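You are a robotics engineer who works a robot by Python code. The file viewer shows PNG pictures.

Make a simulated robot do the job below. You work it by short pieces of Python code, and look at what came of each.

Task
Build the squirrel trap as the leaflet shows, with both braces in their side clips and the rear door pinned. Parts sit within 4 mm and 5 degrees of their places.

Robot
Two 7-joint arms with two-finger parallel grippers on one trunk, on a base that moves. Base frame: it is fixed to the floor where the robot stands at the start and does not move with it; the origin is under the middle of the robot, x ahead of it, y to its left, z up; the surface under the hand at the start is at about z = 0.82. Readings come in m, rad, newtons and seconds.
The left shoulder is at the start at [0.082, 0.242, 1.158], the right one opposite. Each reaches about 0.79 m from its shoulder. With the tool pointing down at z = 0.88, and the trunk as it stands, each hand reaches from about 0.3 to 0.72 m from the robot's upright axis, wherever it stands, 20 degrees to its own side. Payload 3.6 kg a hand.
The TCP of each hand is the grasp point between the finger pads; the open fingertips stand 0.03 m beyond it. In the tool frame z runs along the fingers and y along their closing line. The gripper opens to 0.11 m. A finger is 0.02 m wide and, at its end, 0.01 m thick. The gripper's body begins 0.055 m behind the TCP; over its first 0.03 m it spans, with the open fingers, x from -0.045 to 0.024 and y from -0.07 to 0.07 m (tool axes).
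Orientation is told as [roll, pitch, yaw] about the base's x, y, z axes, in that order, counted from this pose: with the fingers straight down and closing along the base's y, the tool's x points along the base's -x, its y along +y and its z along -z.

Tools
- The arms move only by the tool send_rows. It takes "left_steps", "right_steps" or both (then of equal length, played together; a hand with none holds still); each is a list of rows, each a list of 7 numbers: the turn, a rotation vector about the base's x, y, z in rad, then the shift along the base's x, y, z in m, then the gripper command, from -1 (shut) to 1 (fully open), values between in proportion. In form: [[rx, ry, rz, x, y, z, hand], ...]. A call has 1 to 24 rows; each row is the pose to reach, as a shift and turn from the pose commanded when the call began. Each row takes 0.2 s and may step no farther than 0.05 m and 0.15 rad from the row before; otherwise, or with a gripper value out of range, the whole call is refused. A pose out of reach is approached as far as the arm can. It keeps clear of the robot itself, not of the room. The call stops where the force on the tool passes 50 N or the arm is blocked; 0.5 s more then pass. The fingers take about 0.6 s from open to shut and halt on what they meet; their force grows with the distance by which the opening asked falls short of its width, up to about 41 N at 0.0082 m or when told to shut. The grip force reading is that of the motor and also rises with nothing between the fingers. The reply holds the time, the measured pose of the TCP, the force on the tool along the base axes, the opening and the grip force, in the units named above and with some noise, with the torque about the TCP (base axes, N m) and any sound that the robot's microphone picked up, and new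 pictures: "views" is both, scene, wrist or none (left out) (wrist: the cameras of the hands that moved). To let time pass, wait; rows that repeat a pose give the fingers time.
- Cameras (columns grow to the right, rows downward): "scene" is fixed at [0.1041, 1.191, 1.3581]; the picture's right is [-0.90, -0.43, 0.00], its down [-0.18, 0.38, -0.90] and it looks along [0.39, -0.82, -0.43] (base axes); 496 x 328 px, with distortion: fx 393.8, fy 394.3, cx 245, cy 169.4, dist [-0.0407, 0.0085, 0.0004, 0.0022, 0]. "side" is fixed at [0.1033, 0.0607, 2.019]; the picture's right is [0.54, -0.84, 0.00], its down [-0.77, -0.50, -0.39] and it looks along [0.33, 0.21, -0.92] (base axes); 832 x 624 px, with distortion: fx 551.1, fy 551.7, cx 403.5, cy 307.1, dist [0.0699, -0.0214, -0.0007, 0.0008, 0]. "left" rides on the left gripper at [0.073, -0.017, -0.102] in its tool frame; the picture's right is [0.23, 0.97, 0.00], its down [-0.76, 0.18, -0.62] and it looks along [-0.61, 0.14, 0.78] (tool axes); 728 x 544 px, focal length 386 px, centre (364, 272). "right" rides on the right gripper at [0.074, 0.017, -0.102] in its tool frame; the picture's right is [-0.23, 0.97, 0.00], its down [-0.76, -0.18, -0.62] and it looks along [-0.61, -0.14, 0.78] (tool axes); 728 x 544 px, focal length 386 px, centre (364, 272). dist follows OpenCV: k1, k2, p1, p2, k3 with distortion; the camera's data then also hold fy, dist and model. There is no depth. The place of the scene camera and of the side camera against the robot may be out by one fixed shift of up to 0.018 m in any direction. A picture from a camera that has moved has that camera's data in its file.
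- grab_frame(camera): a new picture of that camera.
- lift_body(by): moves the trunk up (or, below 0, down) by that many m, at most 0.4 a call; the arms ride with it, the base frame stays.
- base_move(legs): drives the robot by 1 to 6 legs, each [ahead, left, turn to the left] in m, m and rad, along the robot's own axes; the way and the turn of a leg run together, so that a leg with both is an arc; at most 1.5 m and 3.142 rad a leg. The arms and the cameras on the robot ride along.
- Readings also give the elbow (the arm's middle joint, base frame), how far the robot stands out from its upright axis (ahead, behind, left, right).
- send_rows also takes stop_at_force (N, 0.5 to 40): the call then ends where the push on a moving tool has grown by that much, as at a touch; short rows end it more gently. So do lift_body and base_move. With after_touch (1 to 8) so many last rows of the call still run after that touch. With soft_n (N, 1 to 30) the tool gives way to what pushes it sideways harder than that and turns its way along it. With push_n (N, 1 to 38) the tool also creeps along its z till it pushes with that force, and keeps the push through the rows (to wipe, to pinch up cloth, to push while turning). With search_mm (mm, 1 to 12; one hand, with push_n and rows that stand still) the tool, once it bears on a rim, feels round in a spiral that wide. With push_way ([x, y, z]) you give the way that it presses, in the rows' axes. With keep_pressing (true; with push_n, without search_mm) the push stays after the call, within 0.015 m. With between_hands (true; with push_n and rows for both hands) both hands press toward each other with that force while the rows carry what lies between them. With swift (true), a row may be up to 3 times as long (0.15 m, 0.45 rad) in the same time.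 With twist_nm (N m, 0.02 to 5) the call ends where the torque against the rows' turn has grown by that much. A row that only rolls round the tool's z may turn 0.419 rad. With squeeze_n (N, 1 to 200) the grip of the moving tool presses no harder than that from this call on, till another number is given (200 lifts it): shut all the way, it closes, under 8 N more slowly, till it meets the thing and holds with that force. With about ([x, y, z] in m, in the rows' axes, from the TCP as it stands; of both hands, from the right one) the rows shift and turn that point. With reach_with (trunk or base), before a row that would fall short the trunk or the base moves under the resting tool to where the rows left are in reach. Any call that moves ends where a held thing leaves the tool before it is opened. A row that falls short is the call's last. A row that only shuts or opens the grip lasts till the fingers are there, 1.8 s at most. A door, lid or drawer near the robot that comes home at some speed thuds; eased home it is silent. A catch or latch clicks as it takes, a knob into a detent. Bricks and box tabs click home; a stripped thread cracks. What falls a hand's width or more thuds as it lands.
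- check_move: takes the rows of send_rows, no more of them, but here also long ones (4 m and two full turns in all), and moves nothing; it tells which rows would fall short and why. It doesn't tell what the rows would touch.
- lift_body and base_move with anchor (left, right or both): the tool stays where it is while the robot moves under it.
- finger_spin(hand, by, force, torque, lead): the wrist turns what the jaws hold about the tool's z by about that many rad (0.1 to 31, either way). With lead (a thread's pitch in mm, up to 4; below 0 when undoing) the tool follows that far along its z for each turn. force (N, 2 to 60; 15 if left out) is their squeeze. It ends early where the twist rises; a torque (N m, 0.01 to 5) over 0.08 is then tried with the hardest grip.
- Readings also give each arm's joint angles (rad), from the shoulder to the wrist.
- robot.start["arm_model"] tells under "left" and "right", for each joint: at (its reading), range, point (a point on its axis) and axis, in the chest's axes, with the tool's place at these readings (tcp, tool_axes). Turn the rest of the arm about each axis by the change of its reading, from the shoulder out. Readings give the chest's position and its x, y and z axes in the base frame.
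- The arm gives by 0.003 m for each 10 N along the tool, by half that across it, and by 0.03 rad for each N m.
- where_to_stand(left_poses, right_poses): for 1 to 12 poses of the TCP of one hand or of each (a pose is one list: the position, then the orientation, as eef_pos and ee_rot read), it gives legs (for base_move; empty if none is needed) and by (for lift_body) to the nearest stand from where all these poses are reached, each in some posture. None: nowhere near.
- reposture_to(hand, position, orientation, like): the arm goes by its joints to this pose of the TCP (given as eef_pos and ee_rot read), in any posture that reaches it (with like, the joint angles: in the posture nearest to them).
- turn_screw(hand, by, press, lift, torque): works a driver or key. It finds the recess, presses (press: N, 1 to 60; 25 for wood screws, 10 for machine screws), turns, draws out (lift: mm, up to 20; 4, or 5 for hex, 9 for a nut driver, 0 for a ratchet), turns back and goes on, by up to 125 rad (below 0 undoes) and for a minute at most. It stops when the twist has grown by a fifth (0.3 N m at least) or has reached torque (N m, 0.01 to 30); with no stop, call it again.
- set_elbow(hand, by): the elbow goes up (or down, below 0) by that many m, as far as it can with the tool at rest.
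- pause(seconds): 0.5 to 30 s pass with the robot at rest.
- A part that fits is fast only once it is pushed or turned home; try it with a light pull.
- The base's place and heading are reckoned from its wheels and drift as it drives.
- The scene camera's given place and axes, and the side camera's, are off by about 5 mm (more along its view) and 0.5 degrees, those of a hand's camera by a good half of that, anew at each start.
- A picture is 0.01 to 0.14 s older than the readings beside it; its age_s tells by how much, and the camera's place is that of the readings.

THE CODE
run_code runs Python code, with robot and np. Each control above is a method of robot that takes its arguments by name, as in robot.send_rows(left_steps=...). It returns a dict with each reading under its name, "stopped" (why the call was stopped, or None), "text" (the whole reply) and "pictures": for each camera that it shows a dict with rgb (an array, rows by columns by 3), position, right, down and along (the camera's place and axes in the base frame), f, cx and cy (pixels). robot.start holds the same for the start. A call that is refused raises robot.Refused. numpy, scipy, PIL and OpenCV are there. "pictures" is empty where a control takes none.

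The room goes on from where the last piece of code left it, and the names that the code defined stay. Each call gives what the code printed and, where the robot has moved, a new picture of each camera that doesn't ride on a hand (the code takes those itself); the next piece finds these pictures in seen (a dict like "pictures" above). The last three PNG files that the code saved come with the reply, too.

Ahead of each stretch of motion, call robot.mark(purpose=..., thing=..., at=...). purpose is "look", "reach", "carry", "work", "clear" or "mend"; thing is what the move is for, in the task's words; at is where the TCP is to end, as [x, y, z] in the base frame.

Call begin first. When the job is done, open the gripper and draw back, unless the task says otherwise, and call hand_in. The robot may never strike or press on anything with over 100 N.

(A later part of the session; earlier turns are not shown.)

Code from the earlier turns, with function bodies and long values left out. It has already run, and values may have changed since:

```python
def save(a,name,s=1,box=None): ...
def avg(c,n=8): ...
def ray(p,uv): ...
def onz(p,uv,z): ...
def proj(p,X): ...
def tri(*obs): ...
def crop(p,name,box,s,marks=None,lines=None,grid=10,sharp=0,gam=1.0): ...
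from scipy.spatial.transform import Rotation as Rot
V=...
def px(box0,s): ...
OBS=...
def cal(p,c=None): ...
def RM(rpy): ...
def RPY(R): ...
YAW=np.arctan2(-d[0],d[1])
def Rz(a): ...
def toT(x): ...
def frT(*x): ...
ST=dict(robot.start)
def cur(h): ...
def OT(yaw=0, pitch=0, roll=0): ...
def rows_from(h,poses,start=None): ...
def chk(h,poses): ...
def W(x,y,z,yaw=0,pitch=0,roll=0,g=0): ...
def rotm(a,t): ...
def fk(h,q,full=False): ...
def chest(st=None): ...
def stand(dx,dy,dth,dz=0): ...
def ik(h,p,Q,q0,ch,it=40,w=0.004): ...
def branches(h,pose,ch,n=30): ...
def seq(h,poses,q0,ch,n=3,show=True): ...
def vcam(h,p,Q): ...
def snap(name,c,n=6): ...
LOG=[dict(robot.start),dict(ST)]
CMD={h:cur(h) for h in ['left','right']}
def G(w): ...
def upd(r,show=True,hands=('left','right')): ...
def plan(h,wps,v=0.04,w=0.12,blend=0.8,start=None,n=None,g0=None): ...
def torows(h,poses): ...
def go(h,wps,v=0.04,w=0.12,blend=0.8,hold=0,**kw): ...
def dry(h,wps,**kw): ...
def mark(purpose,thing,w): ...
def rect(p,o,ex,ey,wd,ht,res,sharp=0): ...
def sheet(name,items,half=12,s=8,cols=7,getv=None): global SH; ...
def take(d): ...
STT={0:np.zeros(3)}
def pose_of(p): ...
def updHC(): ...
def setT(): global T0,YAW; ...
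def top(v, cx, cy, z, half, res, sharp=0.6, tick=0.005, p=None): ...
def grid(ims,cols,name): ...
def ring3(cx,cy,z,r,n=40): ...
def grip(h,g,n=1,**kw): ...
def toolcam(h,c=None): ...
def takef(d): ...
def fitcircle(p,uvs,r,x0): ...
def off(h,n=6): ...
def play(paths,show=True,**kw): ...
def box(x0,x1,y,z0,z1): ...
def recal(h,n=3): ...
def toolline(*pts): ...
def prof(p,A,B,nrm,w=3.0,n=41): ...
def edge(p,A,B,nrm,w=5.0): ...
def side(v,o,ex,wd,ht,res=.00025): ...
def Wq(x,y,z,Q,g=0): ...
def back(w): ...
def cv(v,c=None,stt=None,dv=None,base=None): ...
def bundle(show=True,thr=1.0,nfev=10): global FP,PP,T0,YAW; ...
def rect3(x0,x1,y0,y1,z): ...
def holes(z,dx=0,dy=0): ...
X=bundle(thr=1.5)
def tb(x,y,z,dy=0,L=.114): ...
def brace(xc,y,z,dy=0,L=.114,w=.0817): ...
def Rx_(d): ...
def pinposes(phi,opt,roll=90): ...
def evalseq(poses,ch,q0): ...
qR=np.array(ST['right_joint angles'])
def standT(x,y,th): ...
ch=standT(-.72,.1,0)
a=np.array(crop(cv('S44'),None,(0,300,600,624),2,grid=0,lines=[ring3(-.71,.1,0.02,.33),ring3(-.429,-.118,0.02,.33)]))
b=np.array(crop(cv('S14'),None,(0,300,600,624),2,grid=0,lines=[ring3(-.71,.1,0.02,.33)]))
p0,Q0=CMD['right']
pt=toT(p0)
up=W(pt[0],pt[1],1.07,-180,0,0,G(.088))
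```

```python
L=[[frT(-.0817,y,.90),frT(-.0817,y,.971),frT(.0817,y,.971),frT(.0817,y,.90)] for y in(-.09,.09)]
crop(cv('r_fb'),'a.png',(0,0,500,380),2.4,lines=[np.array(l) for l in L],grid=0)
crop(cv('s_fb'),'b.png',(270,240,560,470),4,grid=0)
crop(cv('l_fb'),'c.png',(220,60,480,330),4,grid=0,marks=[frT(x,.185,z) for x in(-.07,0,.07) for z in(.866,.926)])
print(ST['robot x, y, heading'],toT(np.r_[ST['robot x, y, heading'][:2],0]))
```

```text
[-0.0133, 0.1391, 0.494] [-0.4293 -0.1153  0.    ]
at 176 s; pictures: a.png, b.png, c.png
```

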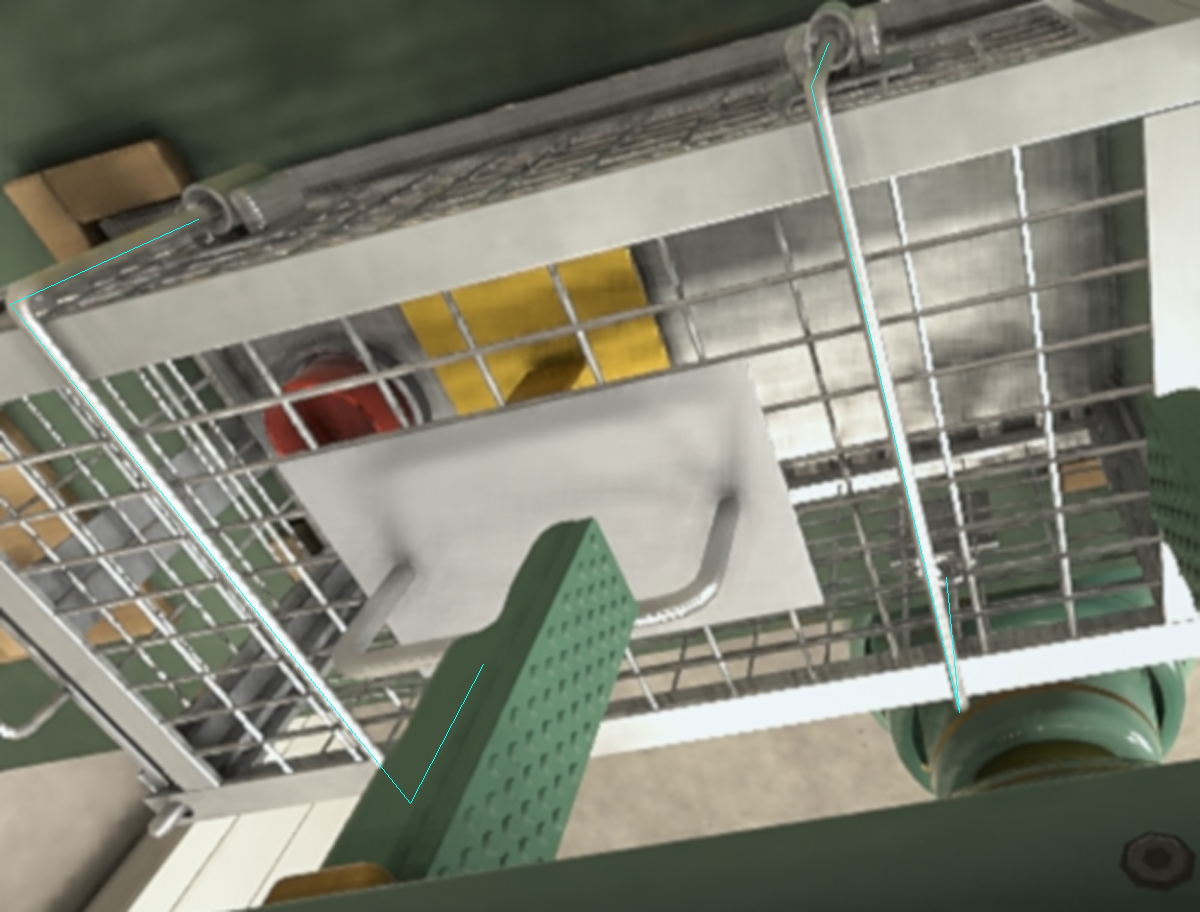

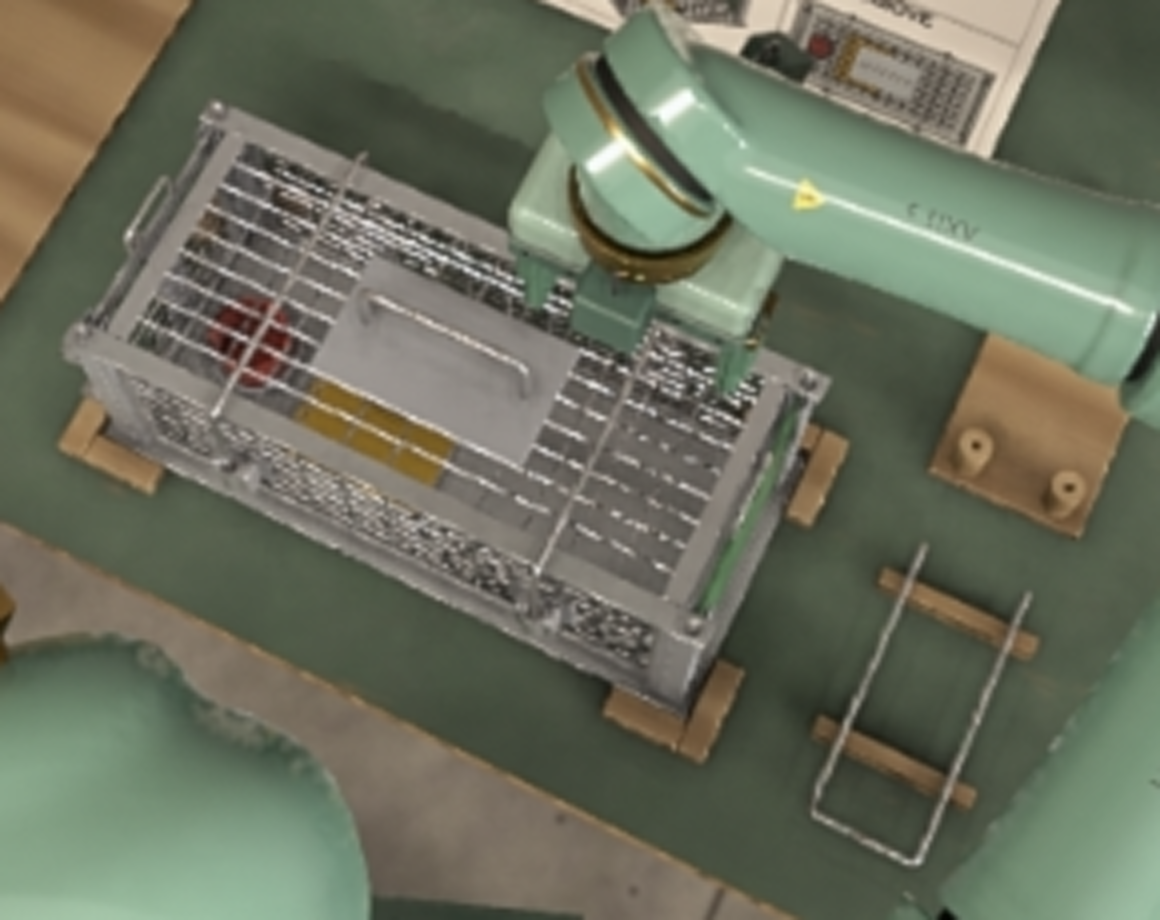

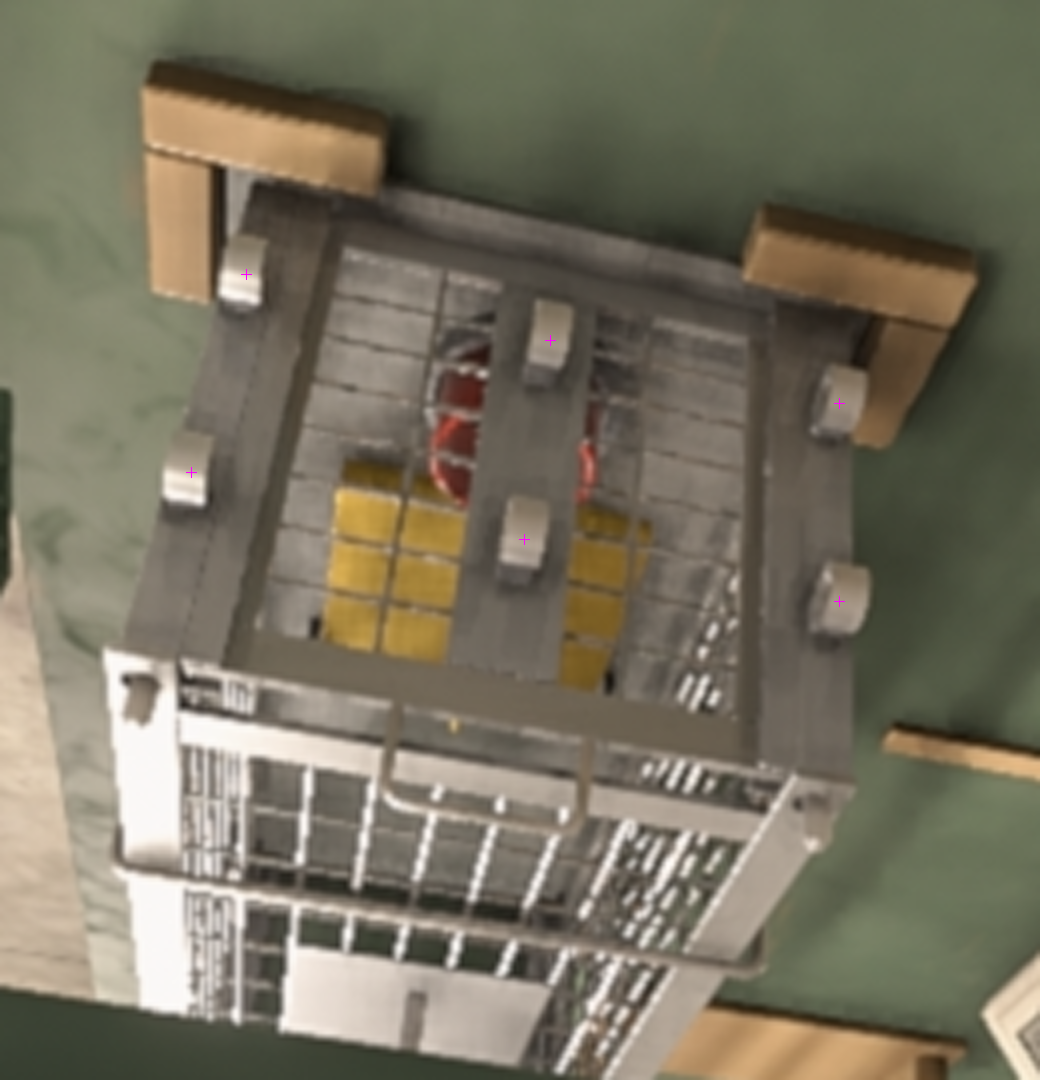

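```python
bx,by,bh=ST['robot x, y, heading']; B0=np.array([bx,by,0]); B1=frT(-.715,.10,0); dth=0-bh
d=Rz(-bh)@(B1-B0); M=np.array([[np.sin(dth),-(1-np.cos(dth))],[1-np.cos(dth),np.sin(dth)]])/dth
leg=list(np.linalg.solve(M,d[:2]))+[dth]; print(B1,leg)
# where hands and elbows pass
for s in np.linspace(0,1,6):
    a=dth*s
    Ms=np.array([[np.sin(a),-(1-np.cos(a))],[1-np.cos(a),np.sin(a)]])/dth
    Bs=B0+Rz(bh)@np.r_[Ms@np.array(leg[:2]),0]
    print(round(s,1),toT(Bs).round(3),[toT(Rz(a)@(np.array(ST[k])-B0)+Bs).round(3) for k in('left_eef_pos','left_elbow','right_eef_pos','right_elbow')])
ch=standT(-.715,.10,0)
q,w=seq('right',pinposes(18,'B'),[1.18,1.08,-1.43,1.82,0.12,-0.70,-1.46],ch)
print(w)
```

```text
[-0.3254  0.314   0.    ] [np.float64(-0.2624931706952572), np.float64(0.24842583940904298), -0.494]
0.0 [-0.429 -0.115  0.   ] [array([-0.005,  0.329,  1.075]), array([-0.292,  0.407,  1.209]), array([ 0.029, -0.089,  1.071]), array([ 0.029, -0.379,  1.236])]
0.2 [-0.494 -0.084  0.   ] [array([-0.029,  0.316,  1.075]), array([-0.306,  0.422,  1.209]), array([-0.036, -0.103,  1.071]), array([-0.065, -0.392,  1.236])]
0.4 [-0.556 -0.046  0.   ] [array([-0.053,  0.306,  1.075]), array([-0.319,  0.439,  1.209]), array([-0.102, -0.111,  1.071]), array([-0.159, -0.395,  1.235])]
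0.6 [-0.614 -0.003  0.   ] [array([-0.079,  0.298,  1.075]), array([-0.33 ,  0.457,  1.209]), array([-0.168, -0.112,  1.071]), array([-0.253, -0.389,  1.236])]
0.8 [-0.667  0.046  0.   ] [array([-0.105,  0.293,  1.075]), array([-0.339,  0.475,  1.209]), array([-0.234, -0.106,  1.071]), array([-0.346, -0.374,  1.236])]
1.0 [-0.715  0.1    0.   ] [array([-0.131,  0.29 ,  1.075]), array([-0.347,  0.495,  1.209]), array([-0.299, -0.094,  1.071]), array([-0.437, -0.349,  1.235])]
[-0.15 -0.29  0.91] [   0.   72. -180.] q [ 1.08  1.09 -1.35  1.83 -0.06 -0.7  -1.35] err 0.000 m 0.69 el [-0.57 -0.43  1.06]
[-0.1  -0.29  0.84] [   0.   72. -180.] q [ 0.99  0.85 -1.28  1.45 -0.32 -0.52 -1.29] err 0.000 m 1.06 el [-0.53 -0.39  1.01]
[-0.12 -0.29  0.9 ] [   0.   72. -180.] q [ 1.08  1.   -1.32  1.69 -0.06 -0.63 -1.41] err 0.000 m 0.82 el [-0.55 -0.41  1.05]
[-0.25 -0.15  0.93] [-62.  55. 123.] q [ 0.74  1.03 -1.16  2.29 -0.08 -1.04 -0.91] err 0.000 m 0.22 el [-0.6  -0.42  1.01]
[-0.28  0.05  0.91] [-80.  28. 111.] q [ 0.58  0.43 -1.27  2.14 -0.37 -1.25 -0.53] err 0.000 m 0.37 el [-0.56 -0.27  0.89]
[-0.27  0.18  0.9 ] [-90.   0. 108.] q [ 0.64  0.05 -1.42  1.7  -0.68 -1.21  0.18] err 0.000 m 0.46 el [-0.53 -0.16  0.88]
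[-0.11  0.18  0.9 ] [-90.   0. 108.] q [ 1.03 -0.1  -1.48  1.12 -0.62 -0.95  0.48] err 0.000 m 0.30 el [-0.43 -0.12  0.96]
[np.float64(5.2614400013960894e-05), np.float64(0.22265067431037533)]
at 176 s; pictures: none, as the robot has not moved
```

```python
mark('reach','U-pin for the rear door',W(-.10,-.29,.844))
r=robot.base_move(legs=[[float(x) for x in leg]]); upd(r)
print(ST['robot x, y, heading'],ST['stands out'])
STAND=3; STT[2]=np.zeros(3)
for h in('left','right'): CMD[h]=cur(h)
for l in LOG:
    l.pop('left_cmd',None); l.pop('right_cmd',None)
snap('L30','left'); snap('R30','right'); snap('s30','side')
save(V['L30']['rgb'],'a.png'); save(V['R30']['rgb'],'b.png')
print(STT)
```

```text
t 179.1 stopped: None
  left T [-0.1312  0.2863  1.0741] rpy [   0.11  -22.17 -119.28] F [0.1, -1.1, -0.2] M [-0.01, 0.03, -0.02] open 0.1078 grip 0.0 q [1.937, 0.787, -1.609, 1.281, 2.733, -2.025, -0.728]
  right T [-0.3021 -0.0961  1.0711] rpy [ -0.4    0.06 151.5 ] F [0.7, -0.5, -0.8] M [0.0, 0.01, 0.02] open 0.0874 grip 0.1 q [2.014, 0.651, -1.576, 1.95, -1.972, 2.002, 1.002]
[-0.3286, 0.3162, -0.004] [0.64, 0.309, 0.506, 0.468]
L30 cam in tool [ 0.0745 -0.0171 -0.1026]
R30 cam in tool [ 0.0741  0.0173 -0.101 ]
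{0: array([-0.0016,  0.0045,  0.014 ]), 1: array([-0.0016,  0.0037,  0.0137]), 2: array([0., 0., 0.])}
at 179 s; pictures: scene, side, a.png, b.png
```

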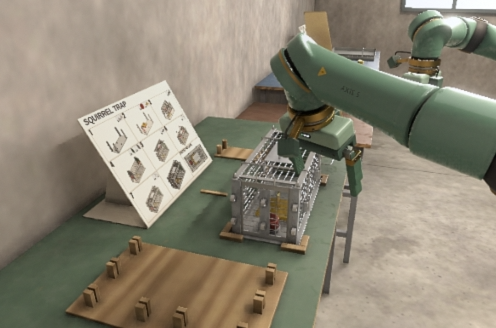

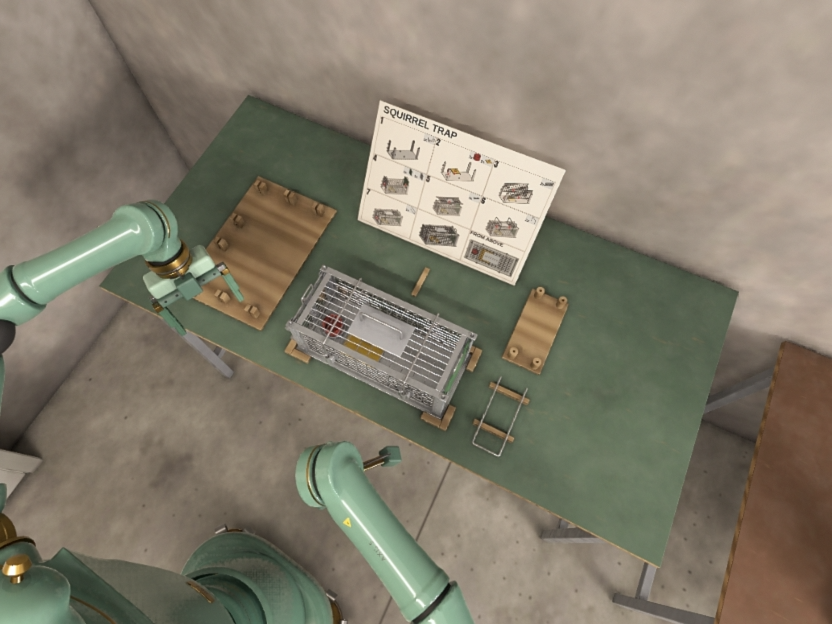

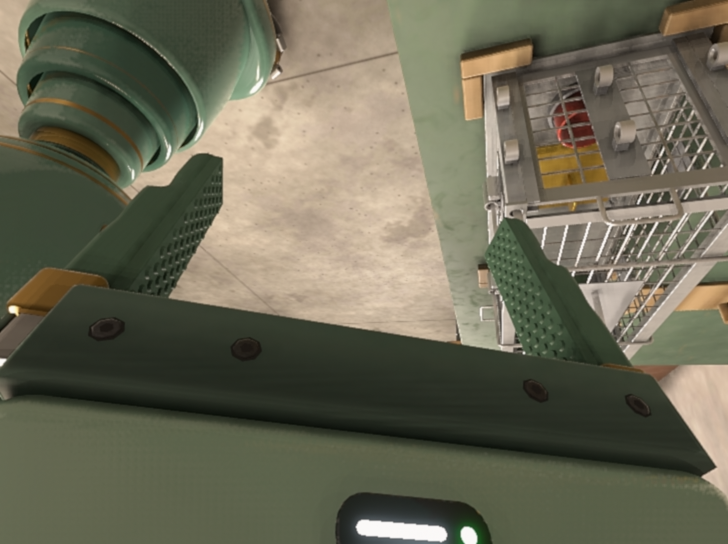

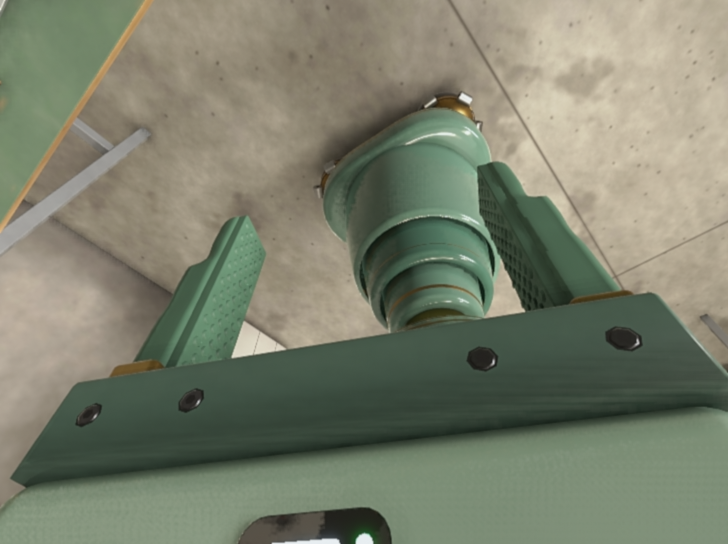

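```python
ch=chest()
PZ=pinposes(18,'B'); Qp=Rz(-YAW)@PZ[0][1]
pre=Wq(-.19,-.29,.915,Qp,G(.088))
q1,e,m,el=ik('right',pre[0],pre[1],np.array([1.18,1.08,-1.43,1.82,0.12,-0.70,-1.46]),ch,it=100); print(q1.round(2),e,m,toT(el))
q0=np.array(ST['right_joint angles'])
for s in np.linspace(0,1,11):
    P,Q,pts,ax=fk('right',q0+(q1-q0)*s,True); P=ch[1]@P+ch[0]; Q=ch[1]@Q
    print(round(s,1),'tcp',toT(P).round(3),'tips',toT(P+Q@[0,.05,.03]).round(3),toT(P+Q@[0,-.05,.03]).round(3),'cam',toT(P+Q@[.074,.017,-.102]).round(3),'el',toT(ch[1]@pts[3]+ch[0]).round(2))
print({n:toT(X[n]).round(4).tolist() for n in X})
items=[('L30',n,X[n]) for n in X if (lambda q:(10<q[0]<718 and 10<q[1]<370))(proj(cv('L30'),X[n])[0])]
print([i[1] for i in items])
sheet('a.png',items[:28],half=12,s=7,cols=7,getv=cv)
```

```text
[ 1.03  1.18 -1.36  1.96 -0.11 -0.75 -1.28] 1.0617666122488974e-05 0.5513105618803888 [-0.5985 -0.4392  1.0719]
0.0 tcp [-0.303 -0.095  1.071] tips [-0.327 -0.138  1.04 ] [-0.279 -0.051  1.041] cam [-0.247 -0.145  1.172] el [-0.44 -0.35  1.23]
0.1 tcp [-0.302 -0.07   1.048] tips [-0.313 -0.111  1.008] [-0.293 -0.015  1.031] cam [-0.229 -0.125  1.137] el [-0.45 -0.36  1.21]
0.2 tcp [-0.3   -0.046  1.037] tips [-0.299 -0.075  0.986] [-0.303  0.012  1.035] cam [-0.22  -0.106  1.116] el [-0.46 -0.37  1.18]
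0.3 tcp [-0.292 -0.027  1.035] tips [-0.281 -0.041  0.979] [-0.303  0.029  1.047] cam [-0.214 -0.097  1.108] el [-0.47 -0.39  1.16]
0.4 tcp [-0.275 -0.019  1.039] tips [-0.254 -0.02   0.985] [-0.291  0.032  1.061] cam [-0.208 -0.103  1.107] el [-0.48 -0.4   1.14]
0.5 tcp [-0.25  -0.027  1.043] tips [-0.219 -0.021  0.994] [-0.268  0.022  1.07 ] cam [-0.204 -0.126  1.107] el [-0.5  -0.4   1.12]
0.6 tcp [-0.221 -0.052  1.039] tips [-0.179 -0.048  0.999] [-0.237 -0.003  1.067] cam [-0.205 -0.162  1.101] el [-0.52 -0.41  1.1 ]
0.7 tcp [-0.193 -0.095  1.025] tips [-0.146 -0.102  0.992] [-0.202 -0.043  1.05 ] cam [-0.212 -0.203  1.088] el [-0.54 -0.42  1.09]
0.8 tcp [-0.174 -0.152  0.998] tips [-0.128 -0.174  0.971] [-0.172 -0.097  1.016] cam [-0.226 -0.244  1.069] el [-0.56 -0.43  1.08]
0.9 tcp [-0.172 -0.219  0.959] tips [-0.132 -0.257  0.94 ] [-0.155 -0.163  0.966] cam [-0.244 -0.279  1.045] el [-0.58 -0.43  1.07]
1.0 tcp [-0.19  -0.29   0.915] tips [-0.161 -0.34   0.906] [-0.161 -0.24   0.906] cam [-0.264 -0.307  1.017] el [-0.6  -0.44  1.07]
{'trNL': [0.1479, 0.0857, 0.8308], 'trFL': [0.2418, 0.0864, 0.8321], 'trNR': [0.1483, -0.002, 0.8311], 'trFR': [0.2399, -0.0015, 0.8339], 'axN': [0.1381, -0.0001, 0.8293], 'axF': [0.2532, -0.0003, 0.8292], 'tabL': [0.1949, 0.0515, 0.8694], 'tabR': [0.1951, 0.0287, 0.8707], 'pinA': [0.0605, -0.2606, 0.8386], 'pinB': [0.0604, -0.3196, 0.8401], 'pinC1': [-0.0989, -0.2608, 0.8389], 'pinC2': [-0.0991, -0.3193, 0.8386], 'sock1N': [0.1189, -0.2632, 0.8581], 'sock2N': [0.1184, -0.317, 0.8582], 'br1N': [0.119, -0.2656, 0.9427], 'br1F': [0.2807, -0.2658, 0.9421], 'br2F': [0.2805, -0.3145, 0.9407], 'bb1': [0.1052, -0.3344, 0.8266], 'bb2': [0.1051, -0.2444, 0.8252], 'lfBR': [0.2832, -0.2056, 0.8251], 'lfBL': [0.2786, 0.216, 0.8252], 'lfTL': [0.4292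, 0.2166, 1.0863], 'lfTR': [0.4344, -0.2032, 1.084], 'ring': [-0.0009, 0.1276, 0.8335], 'cup': [0.2232, 0.1781, 0.8487], 'forkF': [0.051, -0.0007, 0.8412], 'forkN': [-0.0506, -0.0005, 0.8414], 'rackN': [-0.0789, 0.2747, 0.8273], 'rackF': [0.2795, 0.2754, 0.8272], 'p1N': [-0.0623, 0.3074, 0.9669], 'p1F': [0.2629, 0.3073, 0.969], 'p2F': [0.2637, 0.3886, 0.9683], 'gdN': [0.1268, 0.4674, 0.9695], 'gdF': [0.2536, 0.4682, 0.9682], 'rdF': [0.0727, 0.4677, 0.9688], 'rdN': [-0.0528, 0.4671, 0.9694], 'blkRN': [-0.0996, 0.1989, 0.8309], 'blkFN2': [-0.0454, -0.2003, 0.8286], 'roofA': [0.0238, -0.4878, 0.8226], 'roofB': [0.0242, -0.6276, 0.8233], 'eRFlo': [0.0702, 0.1847, 0.8665], 'c2N': [0.0097, 0.3774, 0.9005], 'eRNlo': [-0.0698, 0.1867, 0.868], 'c1N': [0.0102, 0.2977, 0.901], 'c1F': [0.1904, 0.2985, 0.8997], 'pegFN': [-0.0701, -0.1699, 0.9792], 'pegRN': [-0.0701, 0.1699, 0.9792], 'pegRF': [0.0701, 0.1699, 0.9792], 'pegFF': [0.0701, -0.1699, 0.9792], 'RNo': [-0.0758, 0.1757, 0.9661], 'RNd': [-0.0559, 0.1757, 0.9661], 'FNo': [-0.0758, -0.1757, 0.9661], 'FNd': [-0.0559, -0.1757, 0.9661], 'RFd': [0.0559, 0.1757, 0.9661], 'FFo': [0.0758, -0.1757, 0.9661], 'FFd': [0.0559, -0.1757, 0.9661], 'RFo': [0.0758, 0.1757, 0.9661]}
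['axN', 'pinA', 'pinB', 'pinC1', 'pinC2', 'sock1N', 'sock2N', 'br1N', 'bb1', 'bb2', 'ring', 'forkF', 'forkN', 'blkRN', 'blkFN2', 'roofA', 'roofB', 'eRNlo', 'pegFN', 'pegRN', 'pegFF', 'RNo', 'RNd', 'FNo', 'FNd', 'FFo', 'FFd']
at 179 s; pictures: a.png
```

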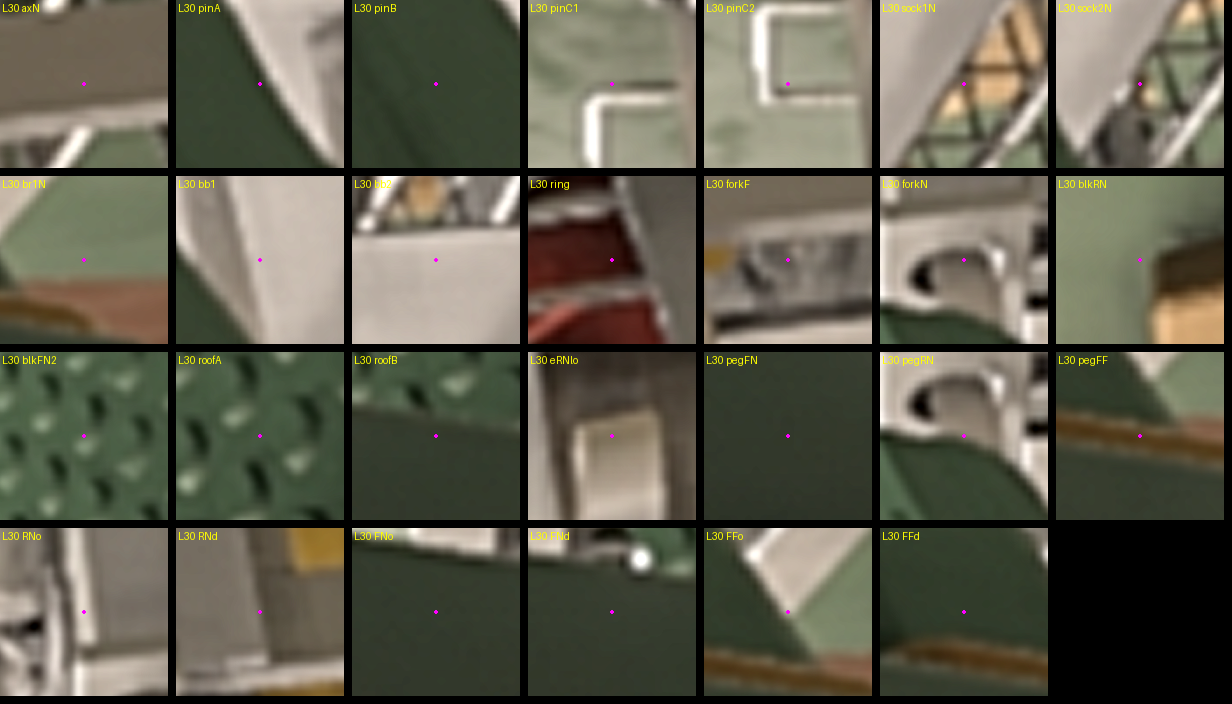

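```python
pre=Wq(-.215,-.29,.925,Qp,G(.088))
q1,e,m,el=ik('right',pre[0],pre[1],np.array([1.18,1.08,-1.43,1.82,0.12,-0.70,-1.46]),ch,it=100); print(q1.round(2),e,m,toT(el))
for s in np.linspace(.6,1,5):
    P,Q,pts,ax=fk('right',q0+(q1-q0)*s,True); P=ch[1]@P+ch[0]; Q=ch[1]@Q
    print(round(s,1),'tips',toT(P+Q@[0,.05,.03]).round(3),toT(P+Q@[0,-.05,.03]).round(3))
mark('reach','U-pin for the rear door',W(-.10,-.29,.844))
r=robot.reposture_to(hand='right',position=[float(x) for x in pre[0]],orientation=[float(x) for x in RPY(pre[1])],like=[float(x) for x in q1]); upd(r)
CMD['right']=pre[:2]; LOG[-1]['right_cmd']=CMD['right']
print(toT(ST['right_elbow']), (cur('right')[0]-pre[0])*1000, np.degrees(Rot.from_matrix(cur('right')[1]@pre[1].T).as_rotvec()))
snap('R31','right'); save(V['R31']['rgb'],'a.png')
```

```text
[ 1.02  1.26 -1.37  2.07 -0.11 -0.79 -1.25] 1.746873205587912e-05 0.448217177829481 [-0.6169 -0.4469  1.0849]
0.6 tips [-0.195 -0.052  0.999] [-0.252 -0.007  1.068]
0.7 tips [-0.164 -0.105  0.993] [-0.22  -0.046  1.052]
0.8 tips [-0.149 -0.177  0.974] [-0.192 -0.099  1.02 ]
0.9 tips [-0.156 -0.259  0.946] [-0.178 -0.165  0.973]
1.0 tips [-0.186 -0.34   0.916] [-0.186 -0.24   0.916]
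t 182.6 stopped: None
  left T [-0.1314  0.2866  1.0744] rpy [   0.11  -22.17 -119.28] F [0.8, 0.0, -0.1] M [-0.01, 0.02, -0.01] open 0.1078 grip 0.0 q [1.934, 0.787, -1.609, 1.279, 2.731, -2.023, -0.73]
  right T [-0.2154 -0.2896  0.926 ] rpy [   0.17   71.91 -179.61] F [0.4, -0.1, -0.6] M [0.0, 0.01, -0.02] open 0.0874 grip 0.0 q [1.042, 1.258, -1.395, 2.063, -0.119, -0.787, -1.239]
[-0.6165 -0.4478  1.0854] [-0.4984  0.3647  1.    ] [-0.0657  0.0856  0.2273]
R31 cam in tool [ 0.073   0.0163 -0.1011]
at 183 s; pictures: scene, side, a.png
```

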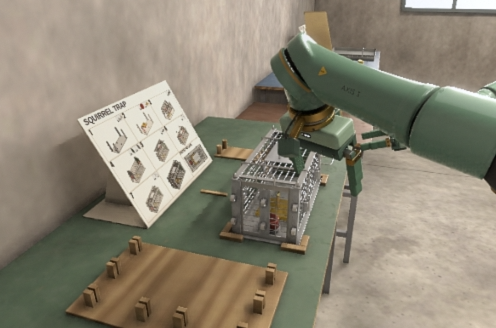

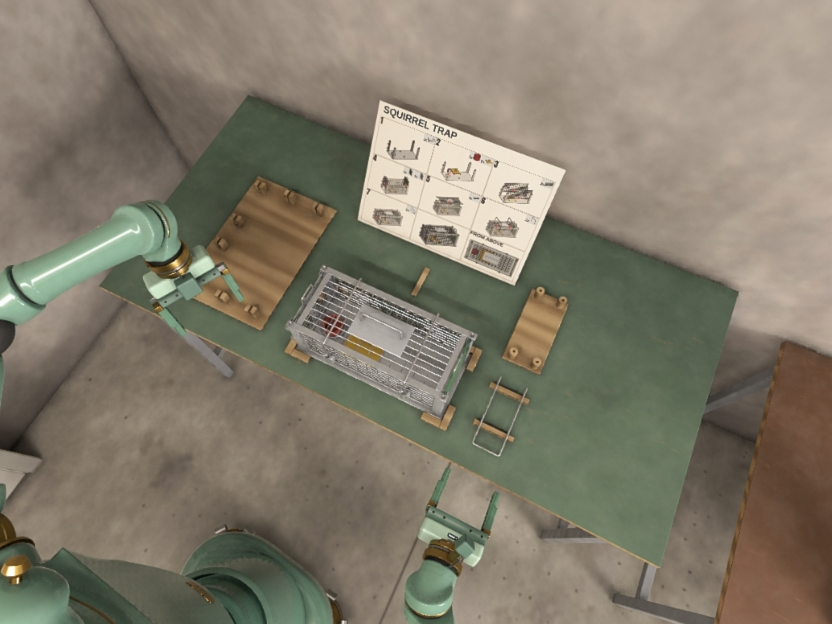

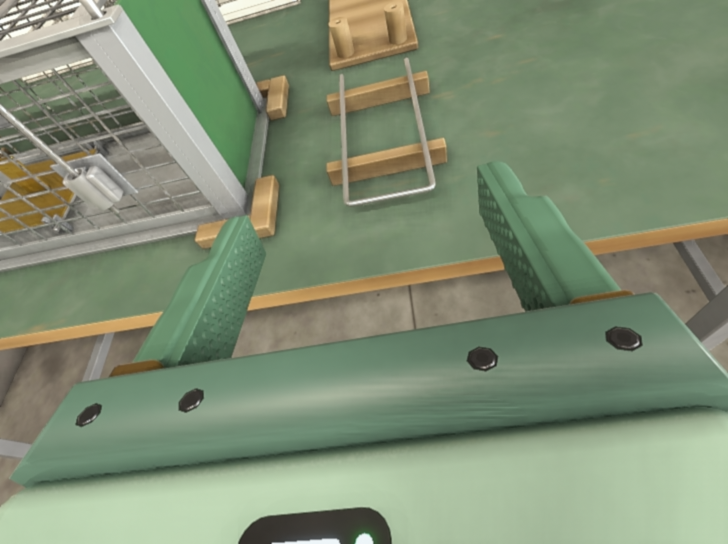

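```python
snap('L31','left')
items=[('R31',n,X[n]) for n in ['pinA','pinB','pinC1','pinC2','sock1N','sock2N','bb1','bb2','lfBR','blkFN2','pegFN','FNo','FNd']]
items+=[('L31',n,X[n]) for n in ['pinC1','pinC2','blkRN','eRNlo','eRFlo','pegRN','pegRF','RNo']]
sheet('a.png',items,half=14,s=7,cols=7,getv=cv)
# reference looks in older views
ref=[]
for n in ['pinA','pinC1','sock1N','bb1','bb2','lfBR','blkFN2','blkRN','eRNlo','eRFlo','pegRN']:
    vs=[v for v in OBS[n] if V[v]['cam'] in('left','right')][:2]
    ref+=[(v,n,OBS[n][v]) for v in vs]
SH1=dict(SH); sheet('b.png',ref[:21],half=14,s=7,cols=7,getv=cv); SH=SH1
```

```text
L31 cam in tool [ 0.0744 -0.0172 -0.1025]
at 183 s; pictures: a.png, b.png
```

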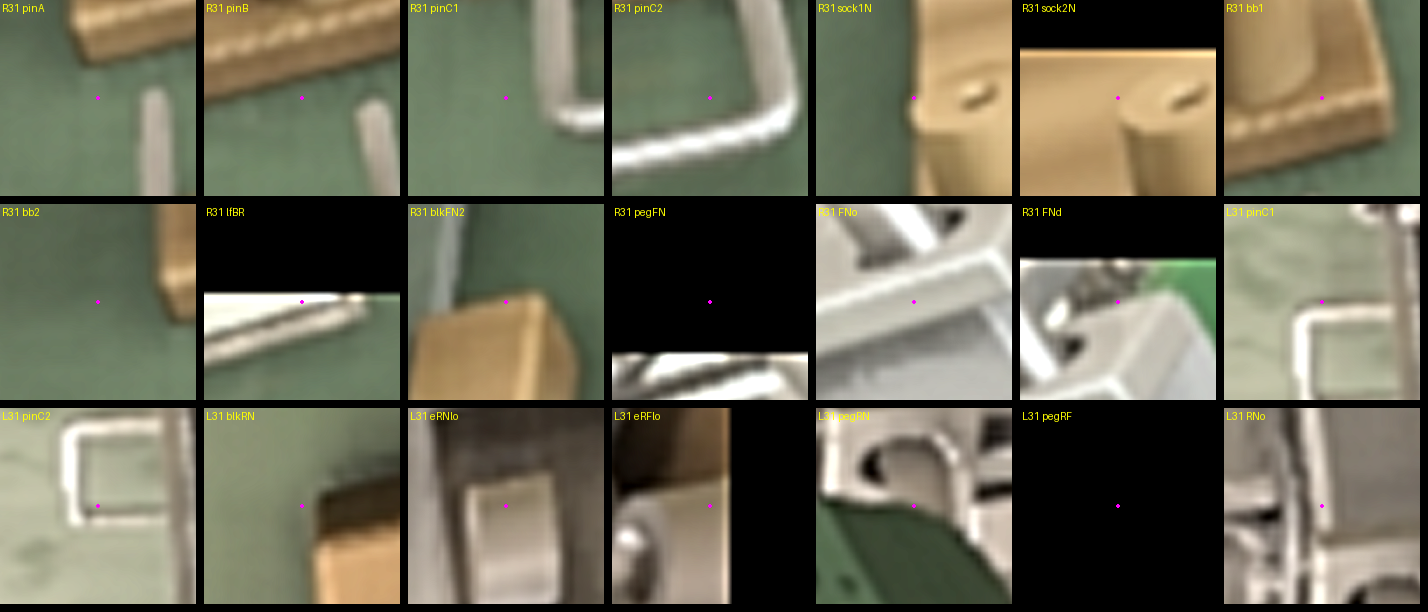

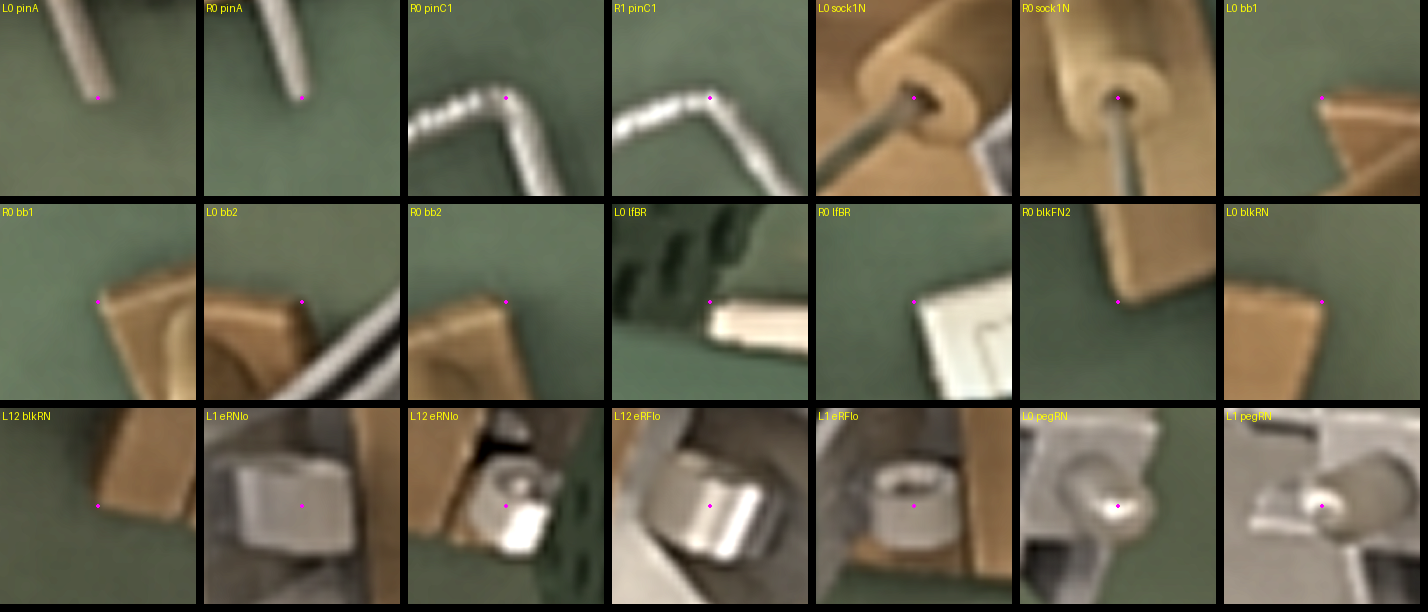

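```python
take({('R31','pinA'):(154,95),('R31','pinB'):(374,105),('R31','pinC1'):(556,116),('R31','pinC2'):(783,116),('R31','sock1N'):(978,96),('R31','sock2N'):(1188,96),('R31','bb1'):(1387,88),('R31','bb2'):(162,280),('R31','blkFN2'):(537,295),
 ('L31','pinC1'):(1303,316),('L31','pinC2'):(77,519),('L31','blkRN'):(315,542)})
X=bundle()
items=[('L31',n+s,frT(x,.185,z)) for n,x in(('N',-.07),('D',0),('F',.07)) for s,z in(('lo',.8665),('hi',.9265))]+[('L31',n,X[n]) for n in ['pegRN','blkRN']]
items+=[('l_fb',n+s,frT(x,.185,z)) for n,x in(('N',-.07),('D',0),('F',.07)) for s,z in(('lo',.8665),('hi',.9265))]
sheet('a.png',items,half=22,s=6,cols=5,getv=cv)
```

```text
left [  4.1   9.2 -20.3 -21.8 -28.8 -14.1] +- [0.2 0.4 0.6 1.4 1.2 1. ]
right [ -0.8  12.1 -34.  -27.7 -13.4 -22.3] +- [0.4 0.5 0.7 1.4 1.2 1.3]
side [  2.5  66.3  -9.3  52.6   6.5 -23.4] +- [4.2 4.  2.4 3.3 3.4 1.7]
scene [18.5  0.3  1.1 26.8 -2.  13.2] +- [2.  2.  2.  2.  2.  2.6]
T0 [0.1342 0.2213 0.    ] yaw 33.724 +- [0.98 0.82 3.04] PP [0.0705 0.17   0.9997 0.0757 0.1754 0.0562 0.9865] FP [0.0097 0.0147 0.005 ] nfev 10
{0: array([-264.7,  -78.8,  465.8]), 1: array([-259.6,  -82.7,  466.3]), 2: array([-252. , -106.8,  495. ])} {'L30': [-4.8, 1.4, 3.1, -4.8, 12.2, -7.2], 'R30': [15.5, 0.8, 9.8, 9.4, -23.1, -6.7], 'R31': [-8.8, -1.5, -9.3, -5.8, 22.8, 4.0], 'L31': [-1.6, -0.6, 1.6, -6.7, 4.7, -4.8]}
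trNL [0.1518 0.0827 0.8559] +- [1.2 0.8 1. ] {'R2': [3.0, -4.8]}
trFL [0.2434 0.0838 0.8578] +- [1.3 0.9 1. ] {'L0': [0.8, -1.8], 'S': [-0.9, 2.0], 'R0': [-0.7, -1.6], 'R1': [-0.4, -1.4], 'L2': [1.0, 1.2], 'L3': [-1.7, 1.1]}
axN [ 0.1415 -0.0033  0.8564] +- [1.1 0.8 0.8] {'L1': [1.3, 1.0], 'R2': [4.7, -1.4], 'L7': [0.2, 1.3]}
axF [ 0.2606 -0.0041  0.8581] +- [1.4 1.1 1.2] {'S': [1.3, -0.2], 'R2': [3.2, -1.4]}
tabL [0.1987 0.0504 0.8952] +- [1.2 0.8 0.8] {'L0': [1.3, -0.2]}
tabR [0.199  0.0278 0.8967] +- [1.2 0.8 0.8] {'R1': [1.4, -0.7]}
pinA [ 0.0692 -0.2706  0.8654] +- [1.2 0.8 0.9] {'L0': [-0.1, 2.5], 'R0': [-2.6, 1.5], 'R2': [-0.2, 5.6], 'R31': [2.4, 41.6]}
pinB [ 0.0592 -0.3199  0.8879] +- [1.9 0.7 1.4] {'L0': [-6.5, 2.6], 'R0': [4.0, 0.3], 'R31': [0.2, 1.6]}
pinC1 [-0.0855 -0.2545  0.9139] +- [1.5 1.2 2.2] {'R0': [18.9, 19.7], 'S': [-0.6, -10.5], 'C': [-2.8, -12.9], 'R1': [0.1, 20.4], 'R31': [105.1, 25.9], 'L31': [-59.9, 33.9]}
pinC2 [-0.0926 -0.3206  0.8842] +- [1.6 1.2 2. ] {'R0': [6.6, 6.2], 'S': [0.9, -1.4], 'C': [-0.4, -4.8], 'R1': [2.8, 4.5], 'R31': [149.9, 19.2], 'L31': [-43.8, 17.5]}
sock1N [ 0.1269 -0.2768  0.8861] +- [1.1 1.  0.8] {'L0': [-2.4, 0.8], 'R0': [-6.2, 1.8], 'R1': [-1.9, -1.1], 'R35': [3.0, -2.9], 'R31': [-28.0, 29.3]}
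sock2N [ 0.1221 -0.3322  0.8936] +- [2.3 1.3 1.7] {'L0': [-8.5, 0.1], 'R0': [-6.7, 1.1], 'R31': [-18.7, 2.5]}
br1N [ 0.1267 -0.2778  0.9699] +- [1.2 1.  0.7] {'L0': [-2.9, -0.1], 'R0': [-8.2, -0.5], 'R1': [-1.3, -3.4], 'R2': [-0.6, 4.6], 'R35': [-0.9, -4.6]}
br1F [ 0.2897 -0.2716  0.9621] +- [1.5 1.5 2.4] {'S': [3.1, 1.0], 'C': [-0.8, 3.5], 'R35': [7.9, 0.5]}
bb1 [ 0.1071 -0.3471  0.8661] +- [2.3 1.2 1.9] {'L0': [-8.7, 0.3], 'R0': [-3.8, 0.6], 'R31': [-9.9, 3.3]}
bb2 [ 0.1125 -0.2608  0.8521] +- [2.5 1.3 3.2] {'L0': [-5.6, 0.5], 'R0': [-7.6, 0.6], 'R31': [-16.3, 44.9]}
lfBR [ 0.2884 -0.209   0.8625] +- [1.5 1.2 1.3] {'L0': [1.9, 1.5], 'R0': [1.3, 0.2], 'S': [1.6, 1.0], 'C': [-0.2, -1.4], 'L30': [172.9, -57.8], 'R35': [2.2, 2.0]}
lfBL [0.272  0.2174 0.8685] +- [1.4 1.4 1.6] {'L0': [7.2, 4.9], 'S': [-4.2, 0.3], 'L1': [1.0, 5.1], 'L2': [9.1, 6.7], 'L3': [16.4, 21.1], 'R30': [-34.9, 1.4]}
lfTR [ 0.4327 -0.2017  1.1166] +- [2.2 2.  2.2] {'C': [1.1, 0.7]}
ring [0.0017 0.1237 0.8544] +- [1.1 1.  1.2] {'L0': [-0.6, -1.3], 'S': [-1.9, -0.1], 'R1': [0.4, 2.0]}
cup [0.2255 0.1747 0.8726] +- [1.5 1.  1.3] {'L0': [0.4, -1.7], 'S': [-0.2, 1.3], 'L2': [-0.2, 1.1]}
forkF [ 0.053  -0.0047  0.8667] +- [1.  0.8 0.8] {'R1': [1.1, -1.2]}
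forkN [-0.048  -0.0061  0.8631] +- [1.1 0.9 1.3] {'L0': [-3.5, -0.9], 'R1': [1.7, 0.1]}
rackN [-0.0747  0.2716  0.8444] +- [1.2 1.3 0.9] {'L0': [2.6, -0.6], 'S': [-1.6, -0.8], 'L1': [-0.3, 2.4], 'L12': [5.3, -2.4]}
rackF [0.2832 0.2705 0.8506] +- [1.6 1.  1.1] {'S': [0.8, 1.3], 'L20': [1.1, -0.4], 'R30': [-31.1, 4.1]}
p1N [-0.0618  0.3087  0.9831] +- [1.3 1.4 1.2] {'L0': [4.0, 1.8], 'C': [0.7, 1.6], 'L1': [1.2, -0.5]}
p2F [0.2663 0.3886 0.9867] +- [1.8 1.4 1. ] {'S': [1.5, 0.3]}
gdN [0.1298 0.4693 0.9823] +- [1.8 1.3 1. ] {'L0': [1.5, 1.2], 'C': [-1.2, 1.7], 'L1': [0.2, -1.9], 'L20': [1.2, 8.4]}
gdF [0.2594 0.4688 0.9867] +- [2.2 1.4 1.6] {'S': [2.3, -1.0], 'C': [-1.8, -0.8], 'L20': [0.3, 5.0]}
rdF [0.0757 0.4698 0.9841] +- [1.8 1.4 1.1] {'S': [-0.2, -2.9], 'C': [-1.1, 0.4]}
rdN [-0.0525  0.468   0.9847] +- [1.6 1.6 0.9] {'S': [-3.2, -3.4], 'L1': [1.2, -0.1], 'L12': [4.0, -1.1]}
blkRN [-0.0698  0.2205  0.657 ] +- [1.5 1.5 2.2] {'L0': [-26.6, 0.2], 'S': [8.2, 14.1], 'C': [-17.6, 71.1], 'L12': [-16.4, -88.5], 'L30': [-4.1, 0.6], 'L31': [-215.0, 21.5]}
blkFN2 [-0.0711 -0.2056  0.9654] +- [1.2 1.  1.3] {'R0': [13.1, -0.2]}
roofA [ 1.0315 -1.0214 -1.7189] +- [ 89.6  18.8 177.1] {'S': [-0.6, -12.1], 'R31': [122.7, 0.6]}
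roofB [ 1.0058 -1.5057 -1.7757] +- [ 76.4  17.  134.5] {'S': [-0.0, -3.6], 'R31': [31.9, 1.0]}
eRFlo [0.0754 0.179  0.8747] +- [1.5 1.2 1.6] {'L12': [7.0, -5.1], 'L1': [1.0, -3.1], 'L30': [-126.7, 2.0]}
c2N [0.0122 0.377  0.9165] +- [1.5 1.3 0.9] {'L12': [1.7, -1.0], 'L5': [1.1, 0.0]}
eRNlo [-0.0477  0.1556  0.7615] +- [1.1 1.6 3.6] {'L1': [11.2, -1.0], 'L12': [17.8, -60.0], 'L30': [-0.7, 23.3]}
c1N [0.0126 0.2962 0.9186] +- [1.3 1.3 1. ] {'L0': [1.1, 0.2]}
c1F [0.1928 0.2962 0.919 ] +- [1.6 1.2 1.4] {'L1': [-0.3, -2.7]}
pegFN [-0.0705 -0.17    0.9997] +- [] {'L0': [5.7, 0.1], 'C': [0.6, 1.3], 'R1': [10.4, -9.2], 'R2': [-1.0, 1.2]}
pegRN [-0.0705  0.17    0.9997] +- [] {'R1': [-0.6, 5.5], 'R2': [-0.1, -7.1], 'L30': [-40.0, 59.1], 'R30': [-16.8, 46.6]}
pegRF [0.0705 0.17   0.9997] +- [] {'L0': [-1.1, 0.9], 'R1': [-3.0, -0.1], 'R2': [2.0, -8.6], 'L12': [-1.3, 7.2], 'L30': [-141.8, -0.6], 'R30': [-78.1, 2.2]}
pegFF [ 0.0705 -0.17    0.9997] +- [] {'L0': [5.7, -3.4], 'R1': [5.3, -10.1], 'R2': [7.5, -2.4], 'R30': [-155.0, -537.9]}
RNo [-0.0757  0.1754  0.9865] +- [] {'L30': [-38.7, 68.5]}
FNo [-0.0757 -0.1754  0.9865] +- [] {'L0': [7.6, -0.3], 'R0': [0.0, -1.6], 'R2': [-1.3, 2.3]}
FNd [-0.0562 -0.1754  0.9865] +- [] {'L0': [6.2, -2.2], 'R0': [-0.9, -3.3], 'R2': [0.3, 1.7]}
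RFd [0.0562 0.1754 0.9865] +- [] {'L0': [-1.2, -1.2], 'R1': [-2.7, -0.7], 'L12': [-0.3, 6.7]}
FFo [ 0.0757 -0.1754  0.9865] +- [] {'R2': [9.5, -2.0], 'R30': [-150.7, -521.1]}
FFd [ 0.0562 -0.1754  0.9865] +- [] {'R2': [7.5, -1.0]}
RFo [0.0757 0.1754 0.9865] +- [] {'L12': [0.1, 8.2], 'L30': [-149.7, -1.2]}
at 183 s; pictures: a.png
```

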